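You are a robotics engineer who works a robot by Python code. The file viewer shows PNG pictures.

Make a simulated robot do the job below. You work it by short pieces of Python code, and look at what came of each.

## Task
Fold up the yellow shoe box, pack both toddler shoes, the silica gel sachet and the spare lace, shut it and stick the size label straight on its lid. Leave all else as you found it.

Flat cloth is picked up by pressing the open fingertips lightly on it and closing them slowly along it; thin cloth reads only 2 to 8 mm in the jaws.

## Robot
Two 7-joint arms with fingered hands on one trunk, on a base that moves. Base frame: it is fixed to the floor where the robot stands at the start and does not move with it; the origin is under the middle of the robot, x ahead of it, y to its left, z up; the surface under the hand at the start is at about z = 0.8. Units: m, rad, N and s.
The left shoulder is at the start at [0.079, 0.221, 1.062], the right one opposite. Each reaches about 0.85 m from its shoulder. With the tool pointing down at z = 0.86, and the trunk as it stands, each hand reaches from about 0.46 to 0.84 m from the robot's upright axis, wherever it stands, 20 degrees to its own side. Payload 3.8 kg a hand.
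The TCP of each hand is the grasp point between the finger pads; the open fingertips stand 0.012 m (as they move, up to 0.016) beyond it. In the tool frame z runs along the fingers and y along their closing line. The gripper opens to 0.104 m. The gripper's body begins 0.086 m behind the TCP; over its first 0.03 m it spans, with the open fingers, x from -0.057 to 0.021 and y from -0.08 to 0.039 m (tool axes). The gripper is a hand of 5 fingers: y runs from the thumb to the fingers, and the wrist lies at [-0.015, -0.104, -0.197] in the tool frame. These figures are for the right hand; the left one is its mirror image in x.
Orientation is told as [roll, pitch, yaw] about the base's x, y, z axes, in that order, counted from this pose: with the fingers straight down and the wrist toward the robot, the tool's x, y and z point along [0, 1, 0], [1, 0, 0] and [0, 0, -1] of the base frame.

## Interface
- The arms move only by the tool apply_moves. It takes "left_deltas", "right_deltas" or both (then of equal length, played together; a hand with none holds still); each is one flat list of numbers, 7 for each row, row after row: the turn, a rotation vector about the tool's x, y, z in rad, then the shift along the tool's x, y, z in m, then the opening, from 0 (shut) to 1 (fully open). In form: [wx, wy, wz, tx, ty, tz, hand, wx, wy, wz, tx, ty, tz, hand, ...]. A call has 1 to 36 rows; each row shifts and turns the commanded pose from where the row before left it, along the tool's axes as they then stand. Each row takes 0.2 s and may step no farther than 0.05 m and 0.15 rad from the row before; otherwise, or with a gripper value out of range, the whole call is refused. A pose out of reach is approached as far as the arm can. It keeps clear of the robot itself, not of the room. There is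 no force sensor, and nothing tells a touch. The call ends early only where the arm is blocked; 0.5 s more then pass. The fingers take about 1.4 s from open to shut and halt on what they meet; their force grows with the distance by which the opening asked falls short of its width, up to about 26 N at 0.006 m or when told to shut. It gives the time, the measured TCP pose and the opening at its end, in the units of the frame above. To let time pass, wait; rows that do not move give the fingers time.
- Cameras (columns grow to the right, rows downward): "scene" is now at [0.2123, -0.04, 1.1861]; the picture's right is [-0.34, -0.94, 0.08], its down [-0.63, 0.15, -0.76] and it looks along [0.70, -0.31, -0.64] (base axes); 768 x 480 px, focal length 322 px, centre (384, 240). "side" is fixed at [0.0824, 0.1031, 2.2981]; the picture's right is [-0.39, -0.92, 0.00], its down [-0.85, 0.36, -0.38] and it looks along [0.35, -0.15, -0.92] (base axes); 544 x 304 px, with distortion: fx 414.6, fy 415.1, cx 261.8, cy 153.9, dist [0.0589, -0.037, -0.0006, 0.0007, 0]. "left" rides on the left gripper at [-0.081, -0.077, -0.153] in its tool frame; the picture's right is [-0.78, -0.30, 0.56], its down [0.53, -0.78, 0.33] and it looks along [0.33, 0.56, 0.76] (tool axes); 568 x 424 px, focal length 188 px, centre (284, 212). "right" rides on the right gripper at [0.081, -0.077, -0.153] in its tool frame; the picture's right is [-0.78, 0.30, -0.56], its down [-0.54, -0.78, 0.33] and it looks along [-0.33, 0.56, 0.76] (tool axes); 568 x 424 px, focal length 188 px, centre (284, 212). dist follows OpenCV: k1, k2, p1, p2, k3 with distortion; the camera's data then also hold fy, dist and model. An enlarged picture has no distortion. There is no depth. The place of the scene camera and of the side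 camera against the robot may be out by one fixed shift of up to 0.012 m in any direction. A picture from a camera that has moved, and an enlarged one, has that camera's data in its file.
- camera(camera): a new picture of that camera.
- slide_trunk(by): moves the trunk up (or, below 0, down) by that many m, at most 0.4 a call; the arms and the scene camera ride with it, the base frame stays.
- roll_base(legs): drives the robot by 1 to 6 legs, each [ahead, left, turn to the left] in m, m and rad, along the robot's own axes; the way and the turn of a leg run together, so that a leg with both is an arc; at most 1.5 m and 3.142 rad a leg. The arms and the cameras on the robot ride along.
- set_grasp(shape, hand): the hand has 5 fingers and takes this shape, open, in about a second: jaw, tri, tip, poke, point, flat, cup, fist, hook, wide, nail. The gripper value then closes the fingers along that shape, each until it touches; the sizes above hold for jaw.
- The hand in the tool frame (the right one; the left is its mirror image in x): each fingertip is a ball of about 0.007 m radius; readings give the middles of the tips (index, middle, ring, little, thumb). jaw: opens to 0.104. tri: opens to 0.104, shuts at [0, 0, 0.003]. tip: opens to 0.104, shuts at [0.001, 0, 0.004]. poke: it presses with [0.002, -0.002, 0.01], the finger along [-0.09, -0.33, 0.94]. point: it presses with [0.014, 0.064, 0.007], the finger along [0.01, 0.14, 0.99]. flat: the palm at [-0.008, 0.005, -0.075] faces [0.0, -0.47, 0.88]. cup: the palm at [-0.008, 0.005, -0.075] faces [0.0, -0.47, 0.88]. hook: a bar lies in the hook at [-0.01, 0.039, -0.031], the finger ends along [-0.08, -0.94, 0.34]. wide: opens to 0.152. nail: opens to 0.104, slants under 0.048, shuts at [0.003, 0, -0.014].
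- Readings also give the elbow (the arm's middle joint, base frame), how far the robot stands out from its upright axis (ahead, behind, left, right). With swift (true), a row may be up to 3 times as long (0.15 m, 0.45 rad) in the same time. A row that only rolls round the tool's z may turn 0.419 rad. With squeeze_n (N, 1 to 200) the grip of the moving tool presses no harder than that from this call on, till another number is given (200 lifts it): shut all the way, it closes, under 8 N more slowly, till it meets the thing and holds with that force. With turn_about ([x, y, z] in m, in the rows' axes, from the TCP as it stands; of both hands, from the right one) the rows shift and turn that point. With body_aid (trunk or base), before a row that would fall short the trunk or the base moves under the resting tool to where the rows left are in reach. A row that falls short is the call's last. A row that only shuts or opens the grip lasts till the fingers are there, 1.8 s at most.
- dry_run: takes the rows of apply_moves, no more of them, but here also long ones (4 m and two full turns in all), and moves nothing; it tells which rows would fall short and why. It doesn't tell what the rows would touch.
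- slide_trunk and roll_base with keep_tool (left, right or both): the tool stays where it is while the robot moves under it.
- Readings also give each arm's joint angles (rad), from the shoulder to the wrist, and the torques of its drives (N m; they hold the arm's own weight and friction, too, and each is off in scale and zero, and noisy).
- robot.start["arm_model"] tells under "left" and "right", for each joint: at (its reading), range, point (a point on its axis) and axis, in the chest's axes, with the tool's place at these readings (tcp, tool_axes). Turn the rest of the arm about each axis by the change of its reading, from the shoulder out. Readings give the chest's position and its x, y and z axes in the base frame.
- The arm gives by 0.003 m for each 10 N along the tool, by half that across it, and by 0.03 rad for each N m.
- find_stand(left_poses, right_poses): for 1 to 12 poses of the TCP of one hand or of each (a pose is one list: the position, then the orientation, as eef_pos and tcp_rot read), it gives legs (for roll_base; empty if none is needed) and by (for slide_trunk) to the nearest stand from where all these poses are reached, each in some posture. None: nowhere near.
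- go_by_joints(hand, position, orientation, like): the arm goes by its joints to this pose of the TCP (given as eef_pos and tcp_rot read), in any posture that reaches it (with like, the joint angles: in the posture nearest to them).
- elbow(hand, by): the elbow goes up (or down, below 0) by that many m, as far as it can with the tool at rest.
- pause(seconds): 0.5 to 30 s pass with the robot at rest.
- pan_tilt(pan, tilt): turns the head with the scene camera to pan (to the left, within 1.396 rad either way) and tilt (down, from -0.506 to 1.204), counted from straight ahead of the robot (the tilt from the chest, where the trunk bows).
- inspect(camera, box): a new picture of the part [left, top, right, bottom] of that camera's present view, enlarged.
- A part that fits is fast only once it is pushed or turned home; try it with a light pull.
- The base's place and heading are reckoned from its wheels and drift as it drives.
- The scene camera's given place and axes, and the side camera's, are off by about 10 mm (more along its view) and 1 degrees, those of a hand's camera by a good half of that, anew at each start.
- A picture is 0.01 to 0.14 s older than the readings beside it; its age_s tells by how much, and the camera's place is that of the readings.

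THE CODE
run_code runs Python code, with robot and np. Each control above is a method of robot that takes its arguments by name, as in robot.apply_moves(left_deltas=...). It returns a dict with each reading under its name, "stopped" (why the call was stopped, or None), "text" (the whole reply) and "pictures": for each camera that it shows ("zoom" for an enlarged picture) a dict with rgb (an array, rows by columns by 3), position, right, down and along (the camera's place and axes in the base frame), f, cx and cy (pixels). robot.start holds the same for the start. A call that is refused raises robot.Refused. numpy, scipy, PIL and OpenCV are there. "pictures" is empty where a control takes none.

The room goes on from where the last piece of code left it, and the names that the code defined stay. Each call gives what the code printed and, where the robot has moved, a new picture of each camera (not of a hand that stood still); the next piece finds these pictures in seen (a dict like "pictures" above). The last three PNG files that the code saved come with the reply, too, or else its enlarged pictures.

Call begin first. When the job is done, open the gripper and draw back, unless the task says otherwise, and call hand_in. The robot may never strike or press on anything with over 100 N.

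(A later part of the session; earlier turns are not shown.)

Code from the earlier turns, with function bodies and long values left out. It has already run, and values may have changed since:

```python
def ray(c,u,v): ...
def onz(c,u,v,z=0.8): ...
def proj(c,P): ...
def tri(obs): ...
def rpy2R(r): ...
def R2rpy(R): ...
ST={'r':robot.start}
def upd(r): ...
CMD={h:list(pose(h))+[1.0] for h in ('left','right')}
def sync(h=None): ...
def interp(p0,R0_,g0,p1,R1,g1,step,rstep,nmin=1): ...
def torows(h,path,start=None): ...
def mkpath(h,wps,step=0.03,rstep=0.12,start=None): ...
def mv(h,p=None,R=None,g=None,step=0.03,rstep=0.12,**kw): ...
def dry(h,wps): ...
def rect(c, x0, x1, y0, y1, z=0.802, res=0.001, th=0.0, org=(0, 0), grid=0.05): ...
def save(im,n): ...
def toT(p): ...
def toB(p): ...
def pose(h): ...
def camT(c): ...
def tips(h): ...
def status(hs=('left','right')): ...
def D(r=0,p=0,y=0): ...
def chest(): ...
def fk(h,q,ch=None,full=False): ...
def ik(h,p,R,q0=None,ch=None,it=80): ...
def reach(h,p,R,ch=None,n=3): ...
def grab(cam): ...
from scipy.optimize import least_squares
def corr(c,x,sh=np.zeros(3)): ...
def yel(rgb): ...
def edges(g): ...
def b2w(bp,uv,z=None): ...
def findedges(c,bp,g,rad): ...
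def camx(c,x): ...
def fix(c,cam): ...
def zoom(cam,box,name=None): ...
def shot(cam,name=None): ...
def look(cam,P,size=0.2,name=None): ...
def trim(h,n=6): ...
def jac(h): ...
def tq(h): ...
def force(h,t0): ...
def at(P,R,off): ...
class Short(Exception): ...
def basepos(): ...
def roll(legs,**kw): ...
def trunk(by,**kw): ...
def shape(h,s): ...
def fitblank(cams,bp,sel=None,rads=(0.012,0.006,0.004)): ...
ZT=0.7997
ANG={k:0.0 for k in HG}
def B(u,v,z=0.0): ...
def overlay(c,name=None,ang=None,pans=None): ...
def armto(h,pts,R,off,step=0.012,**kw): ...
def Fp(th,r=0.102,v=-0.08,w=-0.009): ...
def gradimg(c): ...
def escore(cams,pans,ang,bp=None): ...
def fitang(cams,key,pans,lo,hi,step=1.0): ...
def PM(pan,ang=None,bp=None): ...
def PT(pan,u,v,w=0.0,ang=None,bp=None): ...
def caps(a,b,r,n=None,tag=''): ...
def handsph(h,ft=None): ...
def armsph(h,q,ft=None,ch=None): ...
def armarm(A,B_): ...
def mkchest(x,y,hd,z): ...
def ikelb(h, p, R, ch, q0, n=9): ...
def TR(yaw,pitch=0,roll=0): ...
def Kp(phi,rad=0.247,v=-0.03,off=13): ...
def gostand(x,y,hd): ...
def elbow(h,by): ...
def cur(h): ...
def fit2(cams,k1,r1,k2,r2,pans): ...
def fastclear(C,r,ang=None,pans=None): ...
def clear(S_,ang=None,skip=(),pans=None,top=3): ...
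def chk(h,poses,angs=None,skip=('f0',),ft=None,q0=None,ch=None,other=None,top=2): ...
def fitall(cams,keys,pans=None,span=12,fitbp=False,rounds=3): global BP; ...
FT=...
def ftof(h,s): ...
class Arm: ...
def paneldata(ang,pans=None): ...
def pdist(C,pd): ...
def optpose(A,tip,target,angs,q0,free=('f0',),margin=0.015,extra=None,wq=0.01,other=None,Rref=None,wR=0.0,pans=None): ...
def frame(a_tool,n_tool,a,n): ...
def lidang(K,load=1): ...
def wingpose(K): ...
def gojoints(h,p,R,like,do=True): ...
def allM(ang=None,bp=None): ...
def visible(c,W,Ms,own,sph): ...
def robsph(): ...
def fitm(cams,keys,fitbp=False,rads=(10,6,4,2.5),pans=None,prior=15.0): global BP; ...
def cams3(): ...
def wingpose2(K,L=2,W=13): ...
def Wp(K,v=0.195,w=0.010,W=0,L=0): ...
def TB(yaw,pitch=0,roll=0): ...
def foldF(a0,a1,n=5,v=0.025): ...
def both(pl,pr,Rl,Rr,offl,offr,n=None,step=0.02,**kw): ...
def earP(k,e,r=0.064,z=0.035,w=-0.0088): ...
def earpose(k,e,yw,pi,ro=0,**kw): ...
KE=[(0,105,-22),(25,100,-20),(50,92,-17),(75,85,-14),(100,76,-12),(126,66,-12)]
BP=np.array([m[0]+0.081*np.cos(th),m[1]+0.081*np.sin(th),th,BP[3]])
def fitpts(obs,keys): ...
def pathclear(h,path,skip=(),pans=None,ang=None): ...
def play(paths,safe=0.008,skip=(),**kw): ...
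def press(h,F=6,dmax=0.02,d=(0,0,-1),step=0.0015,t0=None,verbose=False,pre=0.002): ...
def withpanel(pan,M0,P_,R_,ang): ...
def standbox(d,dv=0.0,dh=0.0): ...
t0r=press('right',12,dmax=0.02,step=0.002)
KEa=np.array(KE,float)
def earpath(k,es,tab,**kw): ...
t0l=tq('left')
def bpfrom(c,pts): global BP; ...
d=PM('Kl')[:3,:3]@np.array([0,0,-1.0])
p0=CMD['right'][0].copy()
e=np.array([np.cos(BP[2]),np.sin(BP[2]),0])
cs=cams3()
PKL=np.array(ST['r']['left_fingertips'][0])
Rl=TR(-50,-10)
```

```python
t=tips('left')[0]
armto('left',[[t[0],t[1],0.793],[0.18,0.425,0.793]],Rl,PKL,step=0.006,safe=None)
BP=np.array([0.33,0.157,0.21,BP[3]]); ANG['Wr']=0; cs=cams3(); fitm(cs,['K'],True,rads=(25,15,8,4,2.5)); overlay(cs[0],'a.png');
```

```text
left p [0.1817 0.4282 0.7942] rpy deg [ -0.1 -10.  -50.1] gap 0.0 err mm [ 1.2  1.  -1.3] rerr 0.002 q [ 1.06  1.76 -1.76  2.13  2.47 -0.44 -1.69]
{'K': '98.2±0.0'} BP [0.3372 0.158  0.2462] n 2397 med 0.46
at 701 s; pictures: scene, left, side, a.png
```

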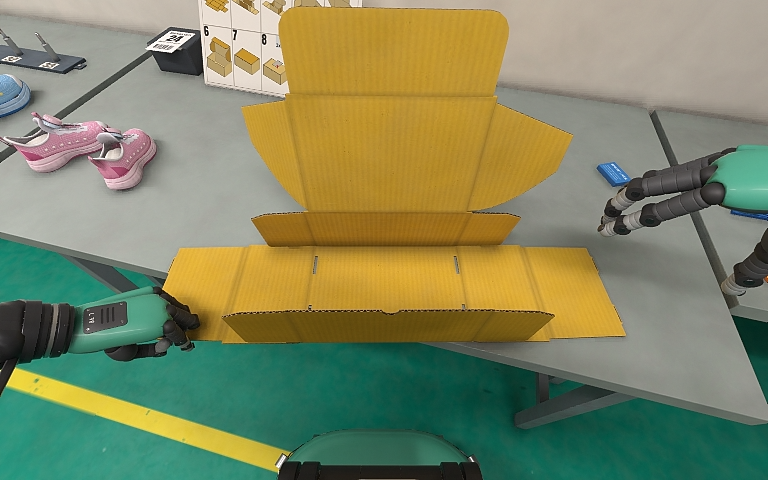

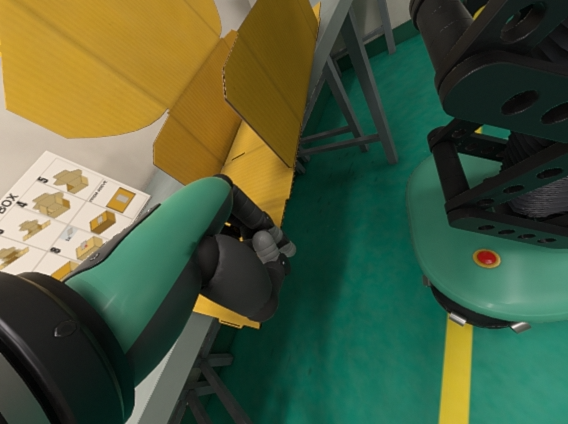

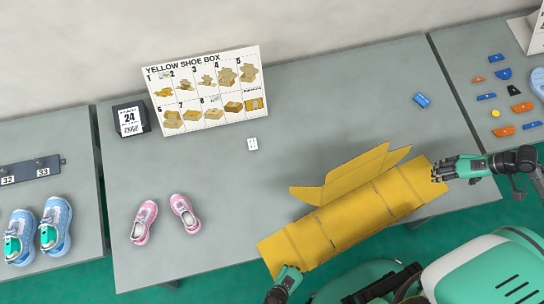

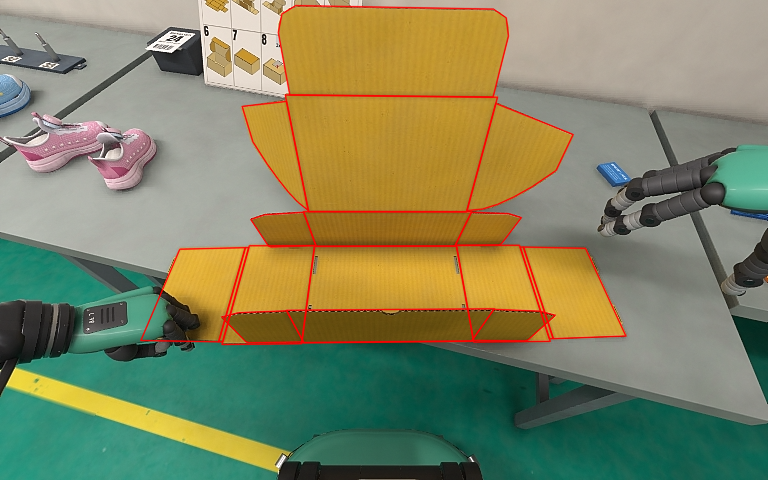

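```python
armto('left',[[0.255,0.45,0.793]],Rl,PKL,step=0.006,safe=None)
BP=np.array([0.357,0.16,0.08,BP[3]]); cs=cams3(); fitm(cs,['K'],True,rads=(25,15,8,4,2.5))
armto('left',[[0.245,0.455,0.795],[0.245,0.46,0.85],[0.30,0.50,0.95]],Rl,PKL,step=0.02,safe=None)
standbox(0.38)
cs=cams3(); fitm(cs,['K','L','Kl','F','Wl','Wr'],True); overlay(cs[0],'a.png'); status()
```

```text
left p [0.257  0.4546 0.7958] rpy deg [ -0.1 -10.  -50.1] gap 0.0 err mm [1.5 2.3 0.3] rerr 0.002 q [ 1.09  1.56 -1.64  1.91  2.41 -0.54 -1.52]
{'K': '98.7±0.1'} BP [0.36   0.1643 0.0561] n 2314 med 0.47
left p [0.302  0.503  0.9519] rpy deg [ -0.1 -10.  -50.1] gap 0.0 err mm [ 1.5  0.7 -0.6] rerr 0.002 q [ 1.24  1.63 -1.32  1.87  2.3  -0.94 -1.17]
base [-0.0155  0.1364  0.0611] None
{'K': '98.5±0.1', 'L': '-15.6±0.2', 'Kl': '2.1±0.3', 'F': '90.7±0.1', 'Wl': '-40.0±0.3', 'Wr': '1.4±0.3'} BP [0.3599 0.1635 0.055 ] n 2887 med 0.5
left p [0.3821 0.4981 0.9509] rpy deg [ -0.1 -10.  -59.7] gap 0.0 err mm [0. 0. 0.] rerr 0.0 q [ 1.24  1.63 -1.32  1.87  2.3  -0.94 -1.18]
right p [ 0.3078 -0.1223  1.0196] rpy deg [ 0.1 -4.9 60.2] gap 0.1031 err mm [0. 0. 0.] rerr 0.0 q [-0.26  0.87  0.76  2.42  1.69 -1.59 -0.48]
at 708 s; pictures: scene, right, left, side, a.png
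```

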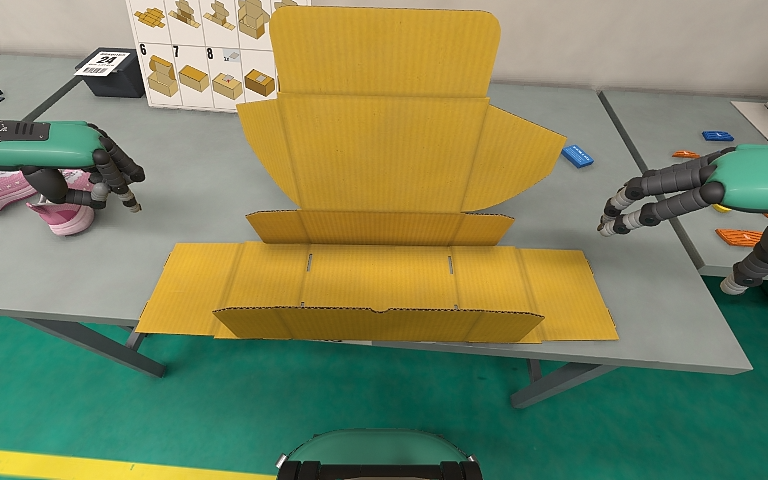

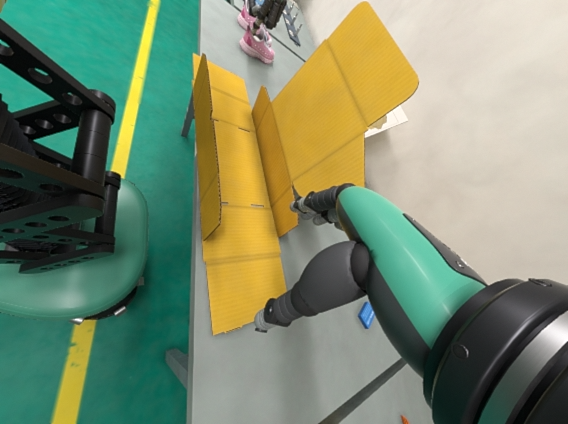

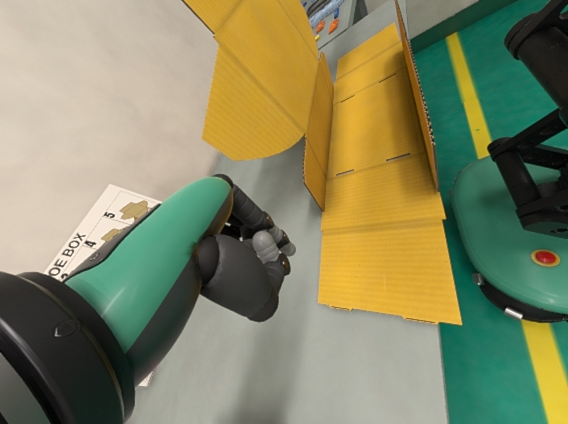

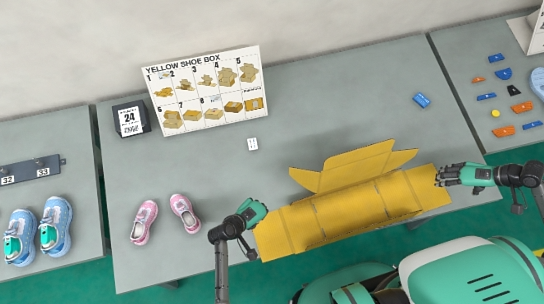

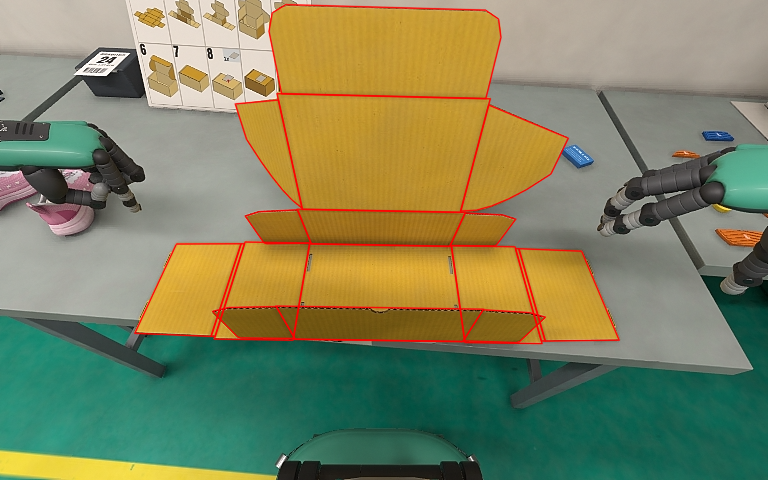

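```python
JM=FT['jaw'][1]*[1,0,1]
for u_,ro in ((0.02,0),(0.02,8),(0.02,12),(0.025,12),(0.03,10)):
    R=TB(90,-1.5,ro); p=at(B(u_+0.011,-0.015,0.0095),R,JM); q,e=ik('right',p,R,[0.54,0.67,-0.74,2.01,1.22,-1.28,-0.67]); S_=armsph('right',q,FT['jaw'])
    print(u_,ro,round(e*1000),[(K,clear(S_,{'K':K},skip=('th',),pans=['K','L','Wr','Kr'],top=2)) for K in (98,86)],np.round((p+FT['jaw']@R.T)[:,2],4),clear(S_,{'K':86,'Kl':130},pans=['Kl'],top=1))
ANG['K']=87
chk('left',[earpose('Kl',*k,z=0.017,r=0.068) for k in KE],[{'Kl':k[0]} for k in KE],skip=('f0',),ft=ftof('left','point'),top=3,q0=[0.98,0.54,-0.69,0.69,1.83,-1.74,-1.89])
ANG['K']=98.5
```

```text
0.02 0 0 [(98, [('palm/K', -7), ('palm/L', -7)]), (86, [('f1/table', 3), ('f0/table', 4)])] [0.8117 0.8108 0.8148 0.8336 0.8096] [('th/table', 0)]
0.02 8 0 [(98, [('w6/Wr', -32), ('w6/L', -30)]), (86, [('palm/K', 2), ('palm/L', 3)])] [0.8141 0.8108 0.8123 0.8289 0.8112] [('th/table', 2)]
0.02 12 0 [(98, [('w6/Wr', -46), ('w6/L', -42)]), (86, [('palm/K', -5), ('palm/L', -5)])] [0.8152 0.8108 0.8111 0.8264 0.812 ] [('th/table', 2)]
0.025 12 0 [(98, [('w6/Wr', -51), ('w6/L', -44)]), (86, [('palm/K', -10), ('palm/L', -10)])] [0.8152 0.8108 0.8111 0.8264 0.812 ] [('th/table', 2)]
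0.03 10 0 [(98, [('w6/Wr', -49), ('w6/L', -43)]), (86, [('palm/K', -12), ('palm/L', -11)])] [0.8146 0.8108 0.8117 0.8277 0.8116] [('th/table', 2)]
0 e0 [ 0.96  0.55 -0.69  0.66  1.83 -1.74 -1.94] [('th/Kl', 15), ('th/table', 25), ('th/Sl', 26)] 
1 e0 [ 0.72  0.74 -0.61  1.1   1.89 -1.59 -1.74] [('th/Kl', 20), ('th/Sl', 26), ('th/table', 28)] 
2 e0 [ 0.5   0.9  -0.54  1.46  1.92 -1.35 -1.55] [('th/Kl', 24), ('th/Sl', 29), ('th/table', 31)] 
3 e0 [ 0.36  1.01 -0.51  1.71  1.87 -1.14 -1.35] [('th/Kl', 28), ('th/Sl', 32), ('th/table', 34)] 
4 e0 [ 0.27  1.08 -0.53  1.91  1.74 -0.91 -1.09] [('th/Kl', 31), ('th/Sl', 34), ('th/table', 35)] 
5 e0 [ 0.25  1.09 -0.59  2.03  1.51 -0.73 -0.76] [('cam/Fl', 24), ('th/Kl', 32), ('th/base', 33)]
at 708 s; pictures: none, as the robot has not moved
```

```python
def holdpose(h,u,v,z,ro,yw=90,pi=-1.5):
    s=1 if h=='right' else -1; R=TB(s*yw,pi,s*ro); return at(B(u,v,z),R,JM*[s,1,1]),R
play({'right':mkpath('right',[(B(-0.05,-0.2,0.19),TB(85,-3,-5)),holdpose('right',0.015,-0.03,0.15,-6),holdpose('right',0.031,-0.015,0.035,-6)],step=0.025)},safe=0.0)
play({'right':mkpath('right',[holdpose('right',0.031,-0.015,0.016,-6)],step=0.01)},safe=None)
t0r=press('right',10,dmax=0.02,step=0.002)
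zc=(CMD['right'][0]+CMD['right'][1]@JM)[2]-ZT; print(zc)
play({'right':mkpath('right',[holdpose('right',0.031,-0.015,zc,3),holdpose('right',0.031,-0.015,zc-0.002,12)],rstep=0.03)},safe=None)
press('right',20,dmax=0.012,step=0.002,t0=t0r); print(tips('right')[:,2])
ANG['K']=88; cs=cams3(); fitm(cs,['K','L','Kl','F','Wl'],True); overlay(cs[2],'a.png');
```

```text
right p [0.3787 0.1492 0.8362] rpy deg [-6.  -1.4 93.1] gap 0.1031 err mm [-1.7 -0.4 -1.4] rerr 0.002 q [ 0.62  0.61 -0.84  1.96  1.13 -1.21 -0.68]
right p [0.3797 0.1488 0.8189] rpy deg [-6.  -1.4 93.1] gap 0.1031 err mm [-0.7 -0.7  0.3] rerr 0.002 q [ 0.6   0.6  -0.86  1.92  1.11 -1.18 -0.71]
press right s 0.012 p [0.3809 0.1471 0.8115] err [ 0.5 -2.4  6.9] f [-1.  -3.6 11.7]
0.0020000000000000018
right p [0.3823 0.1488 0.814 ] rpy deg [10.8 -2.5 92.9] gap 0.0954 err mm [ 0.5 -0.8  8. ] rerr 0.027 q [ 0.7   0.49 -0.83  1.66  1.36 -1.35 -0.76]
press right s 0.006 p [0.3836 0.1494 0.8145] err [ 1.8 -0.1 14.5] f [ 1.   0.3 22.5]
[0.815  0.8107 0.8124 0.8267 0.8106]
{'K': '84.2±0.1', 'L': '-16.2±0.2', 'Kl': '2.5±0.3', 'F': '90.1±0.1', 'Wl': '-40.2±0.3'} BP [0.3608 0.1644 0.0557] n 2082 med 0.49
at 724 s; pictures: scene, right, side, a.png
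```

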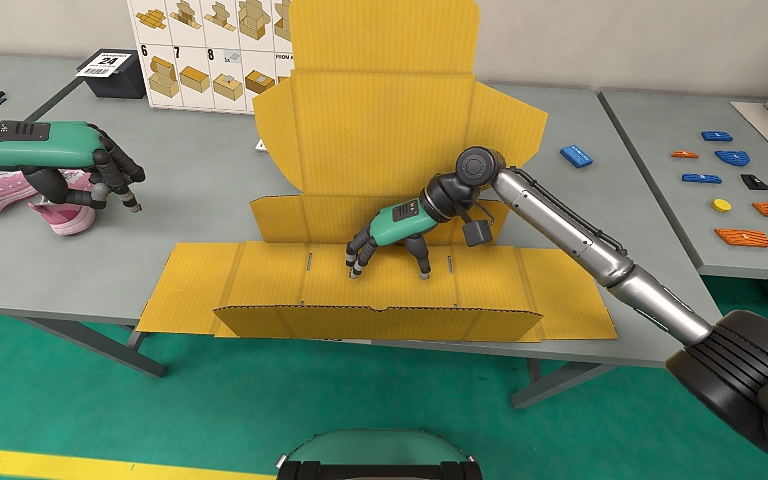

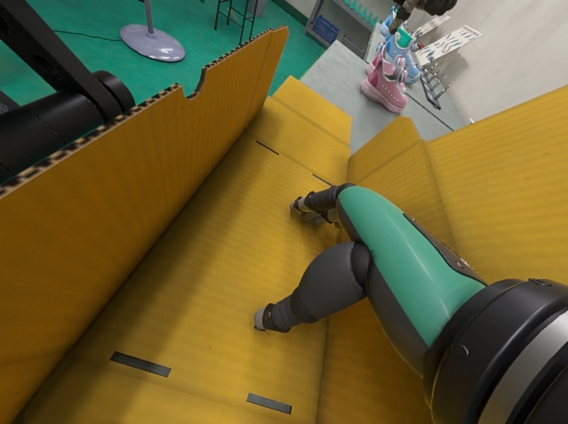

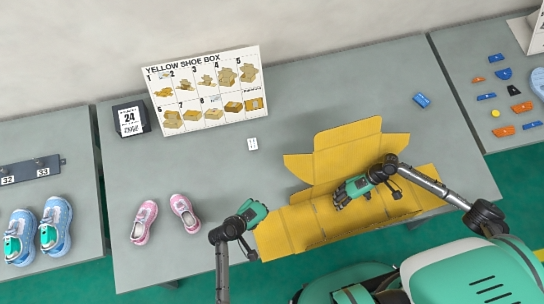

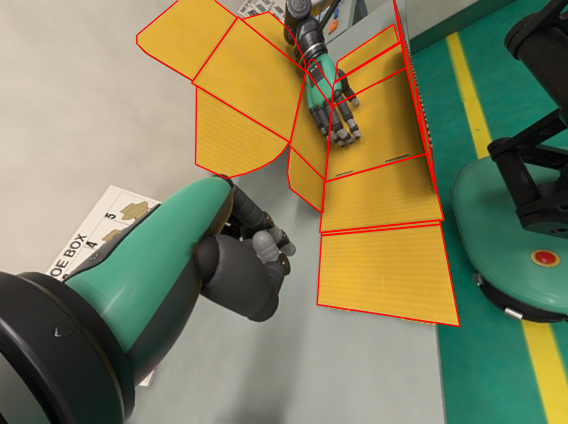

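```python
shape('left','point'); PTL=np.array(ST['r']['left_fingertips'][0])
R=TB(-85,-20); gojoints('left',at(B(0.06,0.31,0.10),R,PTL),R,[0.5,0.9,-0.4,1.2,1.9,-1.5,-1.6])
EK=dict(z=0.02,r=0.068)
R=TB(-105,-22)
armto('left',[B(0.108,0.25,0.035),earP('Kl',-7,**EK)],R,PTL,step=0.02,safe=0.003)
t0l=tq('left')
play({'left':mkpath('left',earpath('Kl',[0,15,30],KEa,**EK),step=0.005)},safe=None)
print(force('left',t0l))
ANG['Kl']=28; cs=cams3(); fitm(cs,['K','L','Kl','F'],True); overlay(cs[2],'a.png');
```

```text
target q [ 0.54  1.   -0.3   1.19  2.02 -1.63 -1.62] 7.974898442899186e-06
   0.2 [0.4038 0.5047 0.954 ] ('f0/Kl', 86) ('f0/f3', 223)
   0.5 [0.4282 0.5131 0.9451] ('f0/Kl', 83) ('f0/f3', 226)
   0.8 [0.428  0.5268 0.9141] ('f0/Kl', 85) ('f0/f3', 233)
worst ('f0/Kl', 83)
left p [0.4084 0.5384 0.8791] rpy deg [  0.1 -19.9 -81.9] gap 0.0959 err mm [-0.1  0.5  0.4] rerr 0.003 q [ 0.55  1.02 -0.33  1.2   2.04 -1.62 -1.63]
None
Traceback (most recent call last):
  File "code93", line 6, in <module>
    armto('left',[B(0.108,0.25,0.035),earP('Kl',-7,**EK)],R,PTL,step=0.02,safe=0.003)
    ~~~~~^^^^^^^^^^^^^^^^^^^^^^^^^^^^^^^^^^^^^^^^^^^^^^^^^^^^^^^^^^^^^^^^^^^^^^^^^^^^
  File "code35", line 4, in armto
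    return play({h:mkpath(h,[(at(p,Q,off),Q) for p,Q in zip(pts,Rs)],step=step)},**kw)
  File "code79", line 16, in play
    return _play(paths,**kw)
  File "code23", line 11, in play
    if bad: raise Short('dry run (chunk %d): %s'%(i,bad))
            ^^^^^^^^^^^^^^^^^^^^^^^^^^^^^^^^^^^^^^^^^^^^^
Short: dry run (chunk 0): {'left hand would fall short': 'row 6 (row 6: the arm is stretched; short by 0.016 m and 0.052 rad; another posture of the arm reaches the last pose; with body_aid the robot looks for a place from which the rows are in reach)'}
at 732 s; pictures: scene, left, side
```

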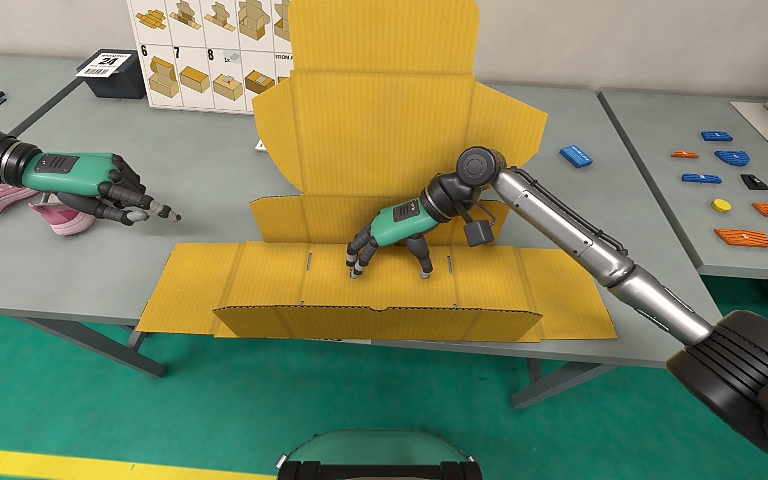

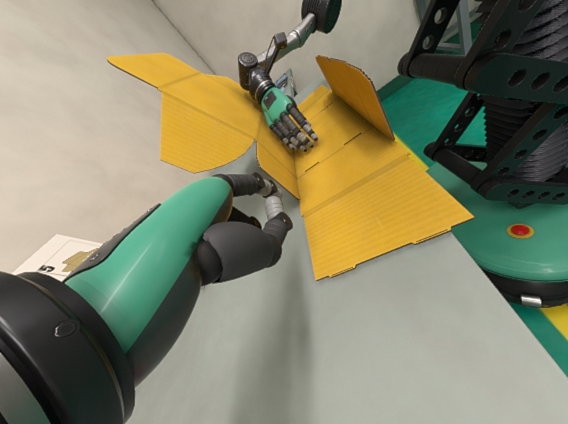

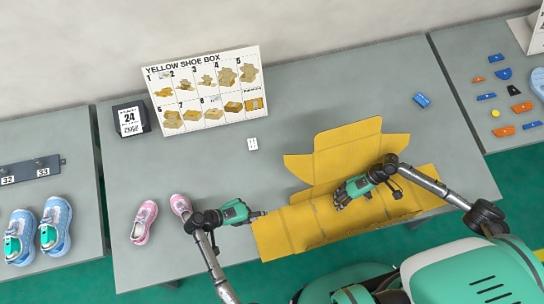

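```python
KEa=np.array([(0,96,-20),(25,95,-19),(50,90,-17),(75,85,-14),(100,76,-12),(126,68,-12)],float)
R=TB(-96,-20)
armto('left',[B(0.104,0.24,0.035),earP('Kl',-6,**EK)],R,PTL,step=0.02,safe=0.003)
t0l=tq('left')
play({'left':mkpath('left',earpath('Kl',[0,15,30],KEa,**EK),step=0.005)},safe=None)
print(force('left',t0l))
ANG['Kl']=28; cs=cams3(); fitm(cs,['K','L','Kl','F'],True); overlay(cs[2],'a.png');
```

```text
left p [0.4723 0.4191 0.7979] rpy deg [  0.  -19.8 -92.7] gap 0.0959 err mm [ 1.5 -1.1  0.1] rerr 0.004 q [ 0.82  0.61 -0.55  0.86  1.78 -1.63 -1.78]
left p [0.427  0.4127 0.8069] rpy deg [  0.1 -18.6 -90.7] gap 0.0959 err mm [ 1.3  0.5 -0.2] rerr 0.003 q [ 0.59  0.79 -0.49  1.25  1.86 -1.5  -1.63]
[ 0.405  -0.9078 -1.0507]
{'K': '84.1±0.1', 'L': '-15.5±0.2', 'Kl': '34.2±0.3', 'F': '90.6±0.1'} BP [0.3605 0.1653 0.052 ] n 1875 med 0.49
at 740 s; pictures: scene, left, side, a.png
```

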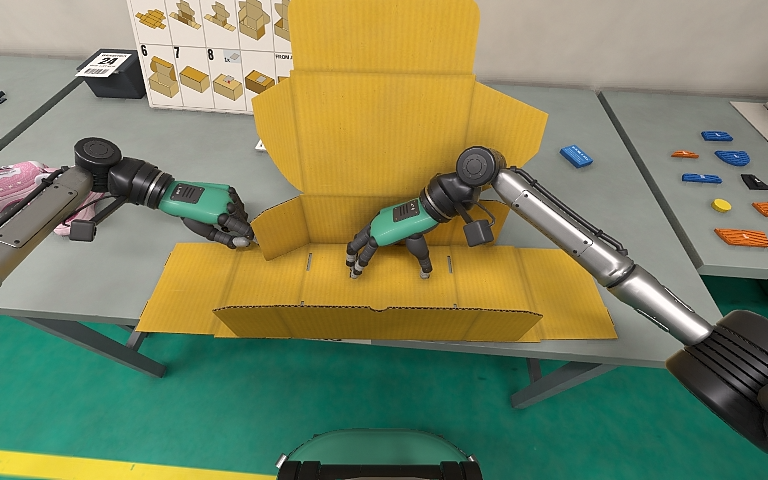

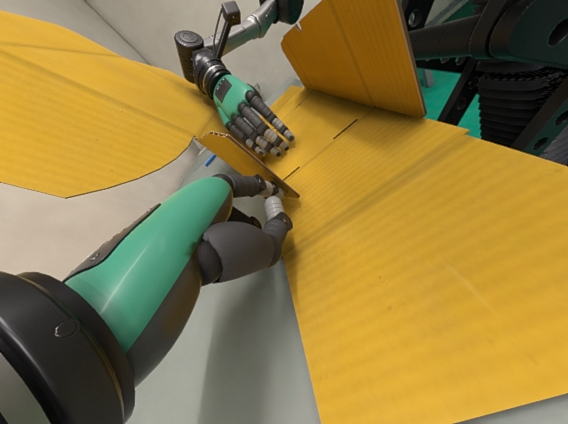

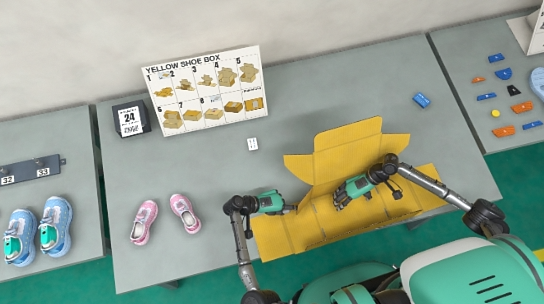

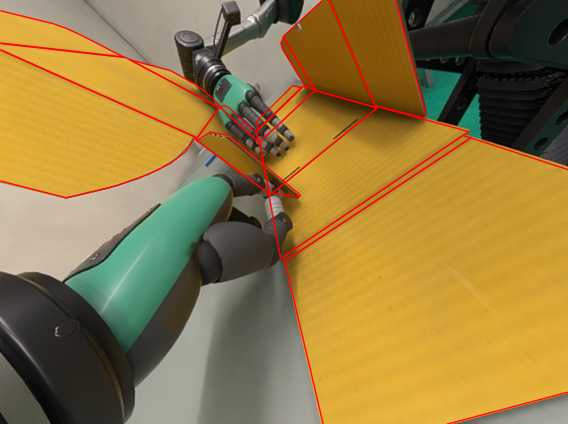

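```python
play({'left':mkpath('left',earpath('Kl',np.linspace(40,122,7),KEa,**EK),step=0.007)},safe=None)
ANG['Kl']=123; cs=cams3(); fitm(cs,['K','Kl'],True); overlay(cs[2],'a.png')
play({'left':mkpath('left',earpath('Kl',np.linspace(110,66,4),KEa,**EK),step=0.008)},safe=None)
cs=cams3(); fitang(cs,'Kl',['Kl'],60,115); fitm(cs,['K','Kl'],True); overlay(cs[0],'b.png');
```

```text
left p [0.3699 0.3219 0.816 ] rpy deg [  0.2 -12.  -66.2] gap 0.0003 err mm [-0.2  0.8 -1.4] rerr 0.005 q [ 0.2   1.02 -0.46  1.99  1.54 -0.87 -0.87]
{'K': '83.8±0.1', 'Kl': '125.5±0.2'} BP [0.3603 0.1647 0.0555] n 1525 med 0.5
left p [0.3883 0.3851 0.8151] rpy deg [  0.2 -14.8 -83.6] gap 0.0003 err mm [ 0.4 -0.1  0.9] rerr 0.005 q [ 0.36  0.94 -0.43  1.64  1.84 -1.26 -1.4 ]
Kl = 90.0 score 3481 median 2229
{'K': '83.6±0.0', 'Kl': '91.2±0.4'} BP [0.3605 0.166  0.0542] n 1740 med 0.42
at 752 s; pictures: scene, left, side, a.png, b.png
```

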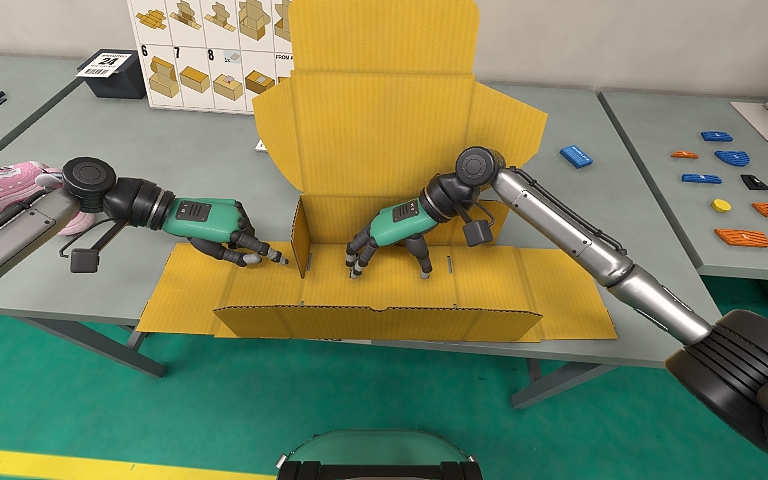

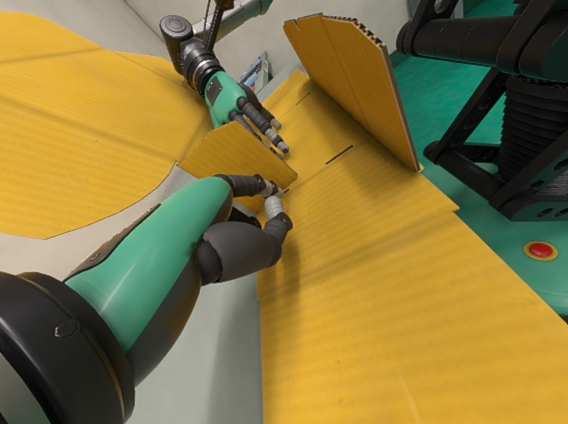

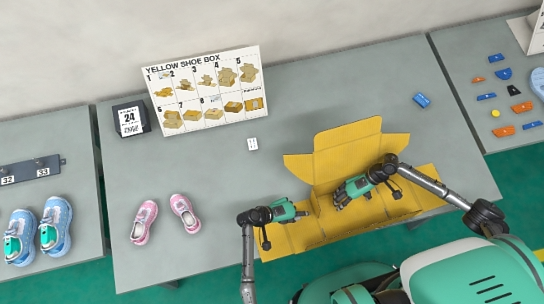

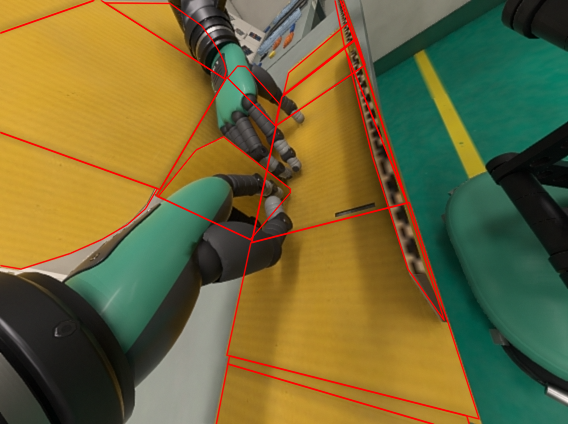

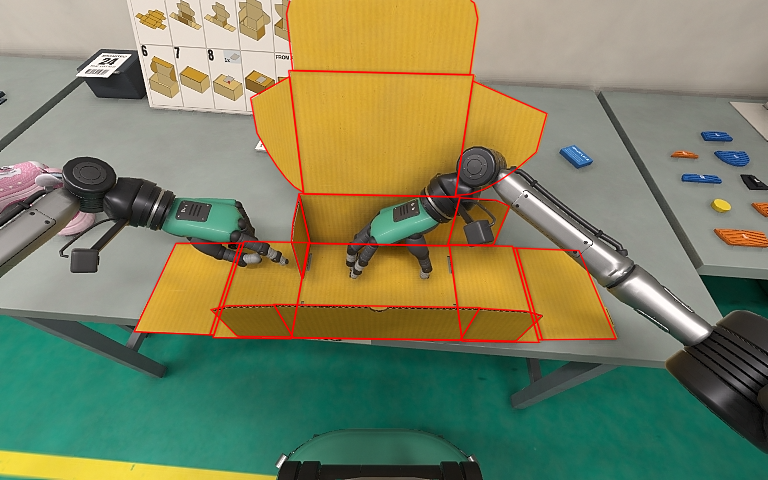

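```python
FEa=np.array([(0,58,-15),(25,62,-15),(50,70,-15),(75,80,-16),(100,90,-18),(126,98,-20)],float)
chk('left',earpath('Fl',FEa[:,0],FEa,**EK),[{'Fl':e} for e in FEa[:,0]],skip=('f0',),top=3,other=cur('right'))
```

```text
0 e0 [-1.09  1.    0.54  2.27  1.87 -0.64 -1.29] [('th/Fl', 23), ('f1/Fl', 29), ('f3/Il', 36)] ('f0/f0', 169)
1 e0 [-0.93  1.15  0.43  2.17  1.95 -0.65 -1.3 ] [('th/Fl', 29), ('th/Sl', 31), ('th/table', 32)] ('f0/f0', 151)
2 e0 [-0.51  1.39  0.01  2.04  2.18 -0.64 -1.44] [('th/Sl', 30), ('th/table', 32), ('th/Fl', 32)] ('f0/f0', 126)
3 e0 [ 0.05  1.19 -0.39  1.9   2.01 -0.91 -1.39] [('th/Sl', 29), ('th/table', 31), ('th/Fl', 33)] ('f0/f0', 98)
4 e0 [ 0.27  1.01 -0.51  1.78  1.93 -1.13 -1.44] [('th/Sl', 28), ('th/table', 30), ('th/Fl', 32)] ('f0/f0', 70)
5 e0 [ 0.38  0.9  -0.58  1.71  1.9  -1.25 -1.48] [('f1/Kl', 4), ('f2/Kl', 9), ('f3/Kl', 9)] ('f0/f0', 50)
at 752 s; pictures: none, as the robot has not moved
```

```python
FEa=np.array([(0,62,-15),(25,65,-15),(50,70,-15),(75,76,-17),(100,80,-20),(126,82,-24)],float)
chk('left',earpath('Fl',FEa[-2:,0],FEa,**EK),[{'Fl':e} for e in FEa[-2:,0]],skip=('f0',),top=3,other=cur('right'))
armto('left',[B(0.03,0.26,0.04),B(-0.05,0.27,0.04),B(-0.105,0.24,0.035),earP('Fl',-7,**EK)],[TB(-85,-15),TB(-75,-15),TB(-62,-15),TB(-62,-15)],PTL,step=0.02,safe=0.003)
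play({'left':mkpath('left',earpath('Fl',[0,15,30,45],FEa,**EK),step=0.005)},safe=None)
ANG['Fl']=47; cs=cams3(); fitm(cs,['F','Fl'],True); overlay(cs[2],'a.png');
```

```text
0 e0 [ 0.02  1.03 -0.32  1.89  1.91 -0.98 -1.37] [('th/Sl', 27), ('th/table', 29), ('th/Fl', 30)] ('f0/f0', 69)
1 e0 [ 0.04  0.95 -0.36  1.88  1.91 -0.98 -1.41] [('f1/Kl', 18), ('th/Fl', 21), ('f2/Kl', 21)] ('f0/f0', 49)
left p [0.2279 0.4107 0.8044] rpy deg [  0.1 -15.1 -59.1] gap 0.0003 err mm [ 0.7 -0.1 -0.6] rerr 0.005 q [-0.85  0.76  0.46  2.23  1.71 -0.95 -1.3 ]
left p [0.2955 0.3986 0.8097] rpy deg [  0.1 -15.  -65.8] gap 0.096 err mm [ 1.2 -1.5  2. ] rerr 0.003 q [-0.47  0.95  0.19  2.06  1.74 -0.99 -1.24]
{'F': '93.0±0.1', 'Fl': '48.6±0.3'} BP [0.3592 0.1654 0.0527] n 1566 med 0.45
at 763 s; pictures: scene, left, side, a.png
```

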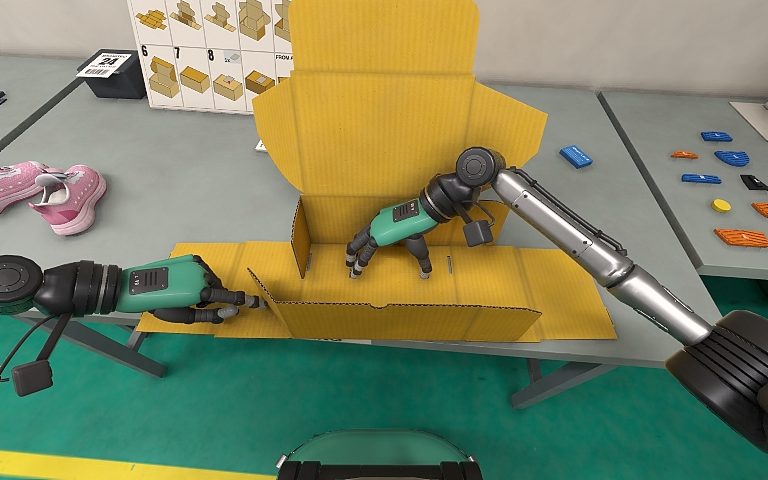

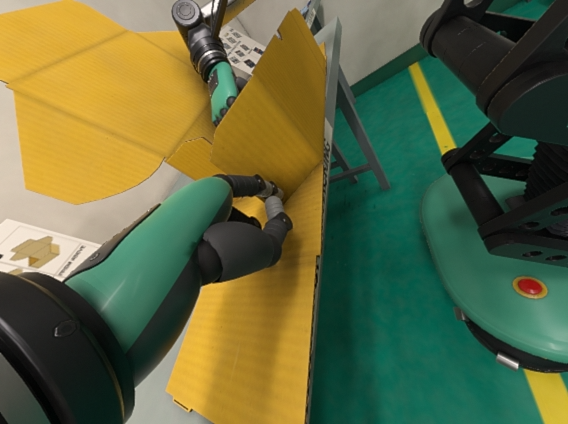

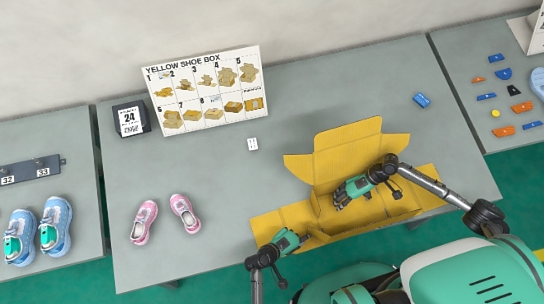

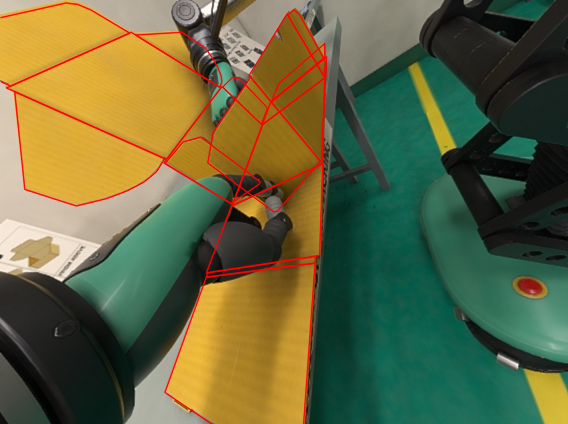

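```python
play({'left':mkpath('left',earpath('Fl',np.linspace(55,122,6),FEa,**EK),step=0.007)},safe=None)
ANG['Fl']=124; cs=cams3(); fitm(cs,['F','Fl'],True); overlay(cs[2],'a.png')
play({'left':mkpath('left',earpath('Fl',np.linspace(110,66,4),FEa,**EK),step=0.008)},safe=None)
cs=cams3(); fitang(cs,'Fl',['Fl'],60,115); fitm(cs,['F','Fl','Kl','K'],True); overlay(look('scene',B(0,0.125,0.05),0.3),'b.png');
```

```text
left p [0.3321 0.3174 0.7969] rpy deg [  0.1 -23.5 -78.9] gap 0.096 err mm [-0.3  0.5  0.3] rerr 0.004 q [-0.03  0.8  -0.2   1.87  1.76 -1.12 -1.37]
{'F': '90.4±0.1', 'Fl': '124.2±0.2'} BP [0.3594 0.1649 0.0542] n 1365 med 0.44
left p [0.3161 0.381  0.8055] rpy deg [  0.3 -16.4 -70.6] gap 0.0 err mm [ 0.2 -0.9 -0.9] rerr 0.007 q [-0.26  0.96  0.01  1.98  1.76 -1.02 -1.27]
Fl = 89.0 score 3245 median 2101
{'F': '88.7±0.1', 'Fl': '90.3±0.3', 'Kl': '90.9±0.3', 'K': '83.8±0.0'} BP [0.3596 0.1657 0.0522] n 1501 med 0.41
at 775 s; pictures: scene, left, side, a.png, b.png
```

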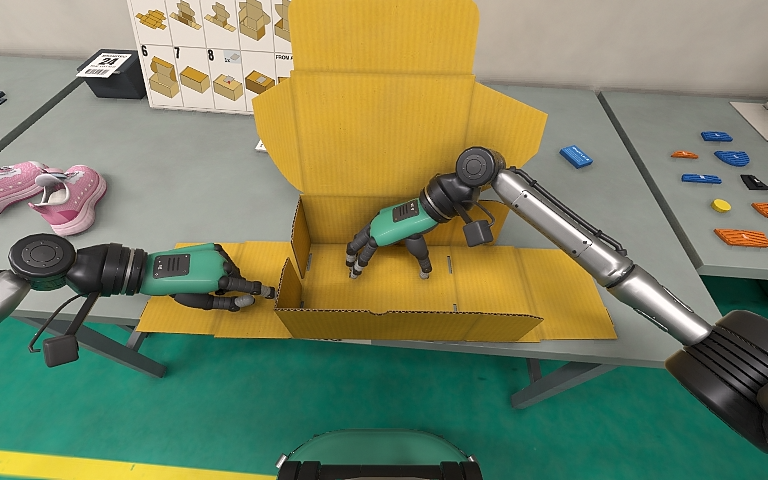

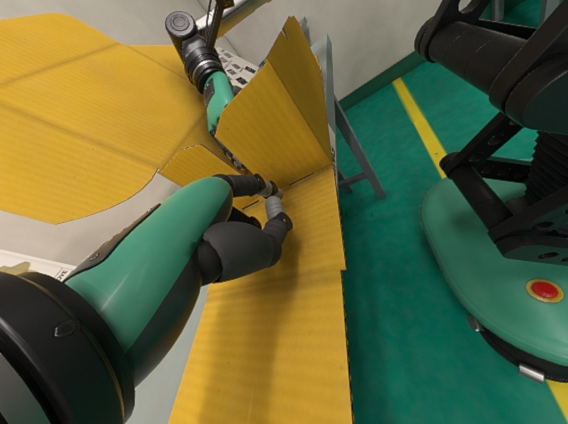

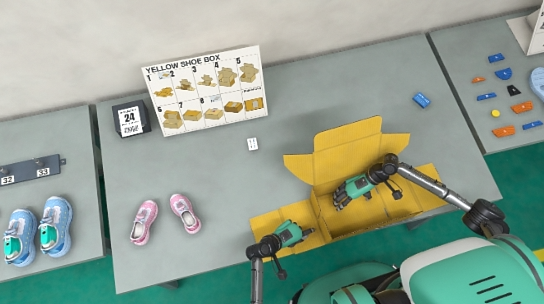

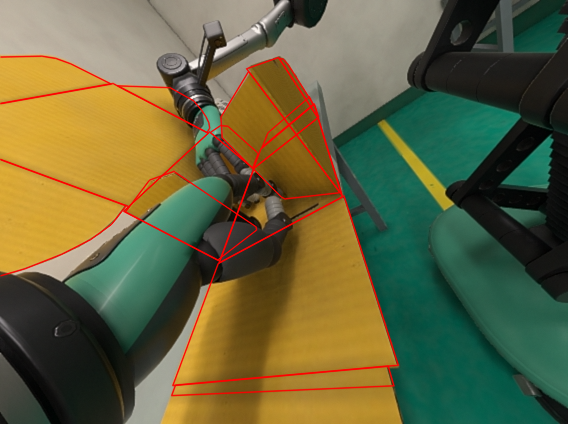

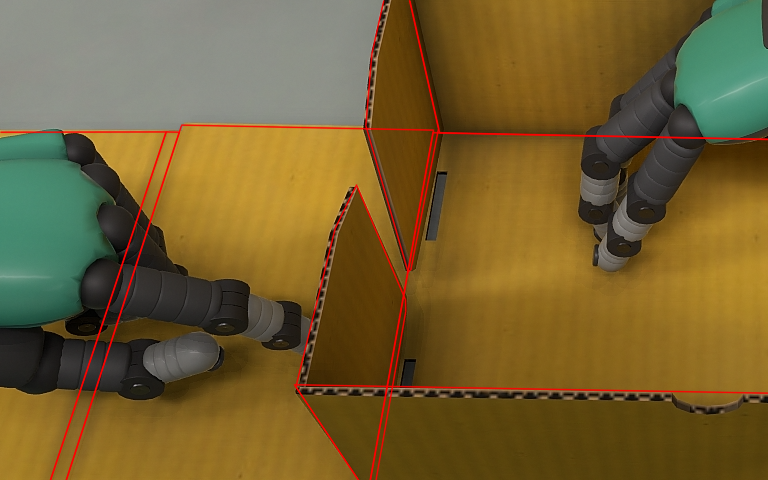

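```python
armto('left',[B(-0.03,0.26,0.06),B(-0.03,0.30,0.15)],TB(-75,-15),PTL,step=0.02,safe=0.003,quiet=True)
def unhold(h,v):
    zc=(CMD[h][0]+CMD[h][1]@(JM*[1 if h=='right' else -1,1,1]))[2]-ZT
    play({h:mkpath(h,[holdpose(h,0.031,v,0.003,12),holdpose(h,0.031,v,0.003,-6),holdpose(h,0.027,v,0.03,-6),holdpose(h,0.012,v,0.16,-6)+(None,0.02)],step=0.005,rstep=0.04)},safe=None,quiet=True)
unhold('right',-0.015)
cs=cams3(); ANG['K']=92; fitm(cs,['F','Fl','Kl','K','L'],True)
mv('right',B(-0.05,-0.27,0.18),TB(75,-10))
shape('right','point'); PTR=np.array(ST['r']['right_fingertips'][0]); shape('left','jaw')
for ro,K in ((-6,ANG['K']),(12,85)): chk('left',[holdpose('left',0.031,0.015,0.0095,ro)],[{'K':K}],skip=('f0','f1','f2','th'),top=4)
K_=ANG['K']; ANG['K']=84
chk('right',earpath('Kr',KEa[:,0],KEa,**EK),[{'Kr':e} for e in KEa[:,0]],skip=('f0',),top=3)
ANG['K']=K_
```

```text
{'F': '88.6±0.1', 'Fl': '91.3±0.3', 'Kl': '91.5±0.3', 'K': '91.3±0.1', 'L': '-16.7±0.2'} BP [0.3595 0.1666 0.0523] n 2158 med 0.47
right p [ 0.3225 -0.1045  0.9802] rpy deg [ -0.1 -10.   78. ] gap 0.104 err mm [-1.2  1.1  0.5] rerr 0.002 q [-0.3   0.99  0.57  2.26  1.85 -1.45 -0.87]
0 e0 [ 0.59  0.61 -0.84  1.91  1.14 -1.17 -0.76] [('cam/F', 15), ('f3/K', 15), ('palm/K', 15), ('palm/L', 16)] 
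0 e0 [ 0.72  0.51 -0.86  1.65  1.4  -1.36 -0.76] [('palm/K', -3), ('palm/L', -3), ('w6/L', 0), ('w6/Wl', 0)] 
0 e0 [ 0.73  0.66 -0.51  1.03  1.8  -1.59 -1.7 ] [('th/Kr', 13), ('th/Sr', 27), ('th/table', 28)] 
1 e0 [ 0.58  0.76 -0.46  1.26  1.83 -1.52 -1.61] [('th/Kr', 19), ('th/Sr', 30), ('th/table', 32)] 
2 e0 [ 0.4   0.86 -0.4   1.53  1.84 -1.36 -1.47] [('th/Kr', 24), ('th/Sr', 34), ('th/table', 36)] 
3 e0 [ 0.28  0.94 -0.38  1.75  1.77 -1.2  -1.29] [('th/Kr', 29), ('th/Sr', 38), ('th/table', 40)] 
4 e0 [ 0.18  0.99 -0.39  1.94  1.64 -0.99 -1.03] [('th/Kr', 32), ('palm/Wr', 39), ('th/Sr', 40)] 
5 e0 [ 0.16  0.98 -0.44  2.03  1.44 -0.86 -0.77] [('cam/Fr', 28), ('palm/Wr', 32), ('th/Kr', 34)]
at 791 s; pictures: scene, right, left, side
```

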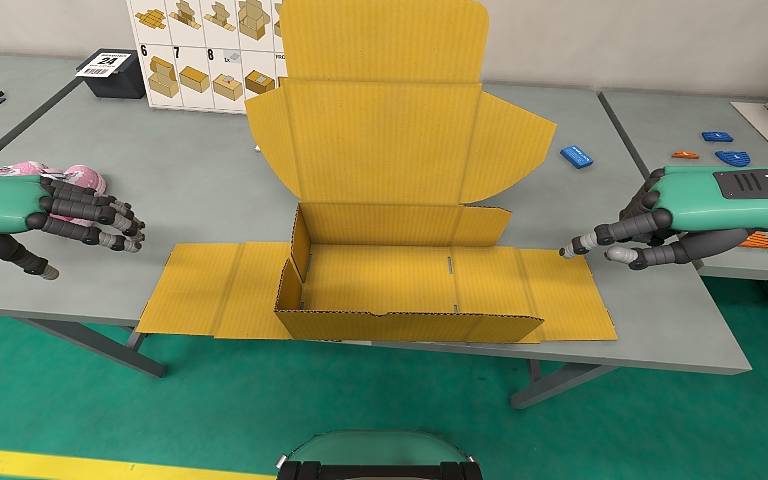

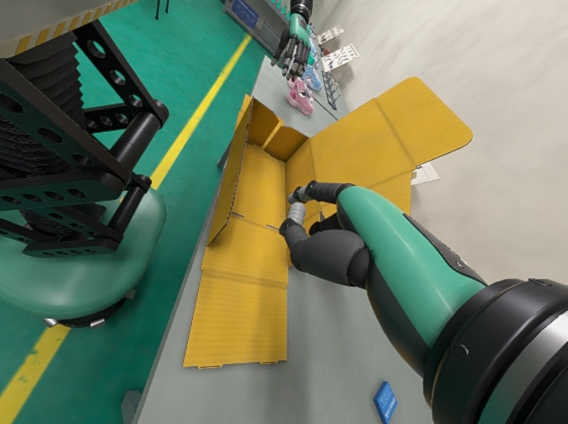

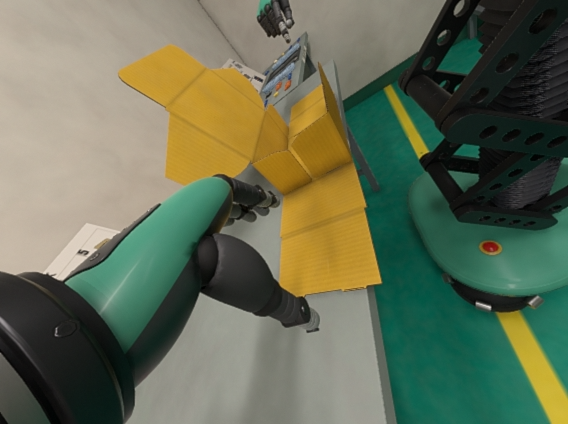

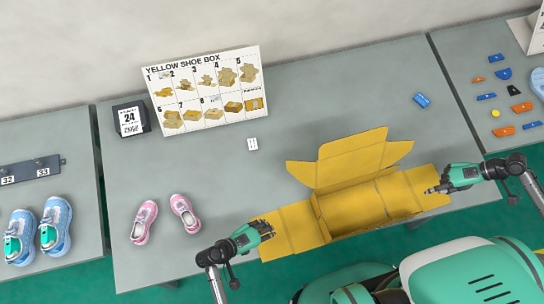

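```python
play({'left':mkpath('left',[(B(-0.03,0.25,0.19),TB(-85,-3,5)),holdpose('left',0.015,0.03,0.16,-5),holdpose('left',0.031,0.012,0.035,-5)],step=0.025)},safe=0.004)
play({'left':mkpath('left',[holdpose('left',0.031,0.012,0.016,-5)],step=0.01)},safe=None)
t0l=press('left',10,dmax=0.02,step=0.002)
zc=(CMD['left'][0]+CMD['left'][1]@(JM*[-1,1,1]))[2]-ZT; print(zc)
play({'left':mkpath('left',[holdpose('left',0.031,0.012,zc,3),holdpose('left',0.031,0.012,zc-0.002,10)],rstep=0.03)},safe=None)
press('left',20,dmax=0.012,step=0.002,t0=t0l)
ANG['K']=86; cs=cams3(); fitm(cs,['K','L','Kr','F'],True)
armto('right',[B(0.05,-0.30,0.10),B(0.104,-0.24,0.035),earP('Kr',-6,**EK)],[TB(85,-20),TB(96,-20),TB(96,-20)],PTR,step=0.02,safe=0.003)
play({'right':mkpath('right',earpath('Kr',[0,15,30],KEa,**EK),step=0.005)},safe=None)
ANG['Kr']=32; cs=cams3(); fitm(cs,['K','Kr'],True); overlay(cs[1],'a.png');
```

```text
left p [0.3781 0.1817 0.8393] rpy deg [  5.   -1.4 -86.9] gap 0.1037 err mm [-0.4  2.   1.5] rerr 0.002 q [ 0.67  0.64 -0.87  1.94  1.2  -1.2  -0.7 ]
left p [0.3777 0.1805 0.8207] rpy deg [  4.9  -1.4 -86.9] gap 0.1037 err mm [-0.9  0.8  1.9] rerr 0.002 q [ 0.65  0.63 -0.89  1.91  1.18 -1.16 -0.73]
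press left s 0.014 p [0.379  0.1803 0.8127] err [0.5 0.5 9.9] f [-0.5  3.8 11.9]
0.0
left p [0.3826 0.1799 0.8134] rpy deg [ -9.1  -2.3 -86.9] gap 0.0949 err mm [2.9 0.1 9.8] rerr 0.022 q [ 0.72  0.53 -0.88  1.68  1.38 -1.3  -0.77]
press left s 0.006 p [0.3815 0.1795 0.8137] err [ 1.8 -0.3 16.1] f [-0.5  0.7 21.6]
{'K': '86.1±0.1', 'L': '-16.6±0.2', 'Kr': '0.4±0.3', 'F': '88.0±0.1'} BP [0.3594 0.1648 0.0538] n 1876 med 0.49
right p [ 0.496  -0.0806  0.7976] rpy deg [ -0.2 -19.8  99.1] gap 0.0962 err mm [ 0.1 -3.2  0.2] rerr 0.004 q [ 0.74  0.58 -0.4   0.93  1.67 -1.66 -1.74]
right p [ 0.45   -0.0764  0.8057] rpy deg [ -0.2 -18.4  97.1] gap 0.0 err mm [-0.3 -1.9 -0.6] rerr 0.005 q [ 0.5   0.72 -0.34  1.31  1.75 -1.55 -1.58]
{'K': '86.5±0.0', 'Kr': '34.0±0.3'} BP [0.3595 0.1651 0.0535] n 1796 med 0.46
at 817 s; pictures: scene, right, left, side, a.png
```

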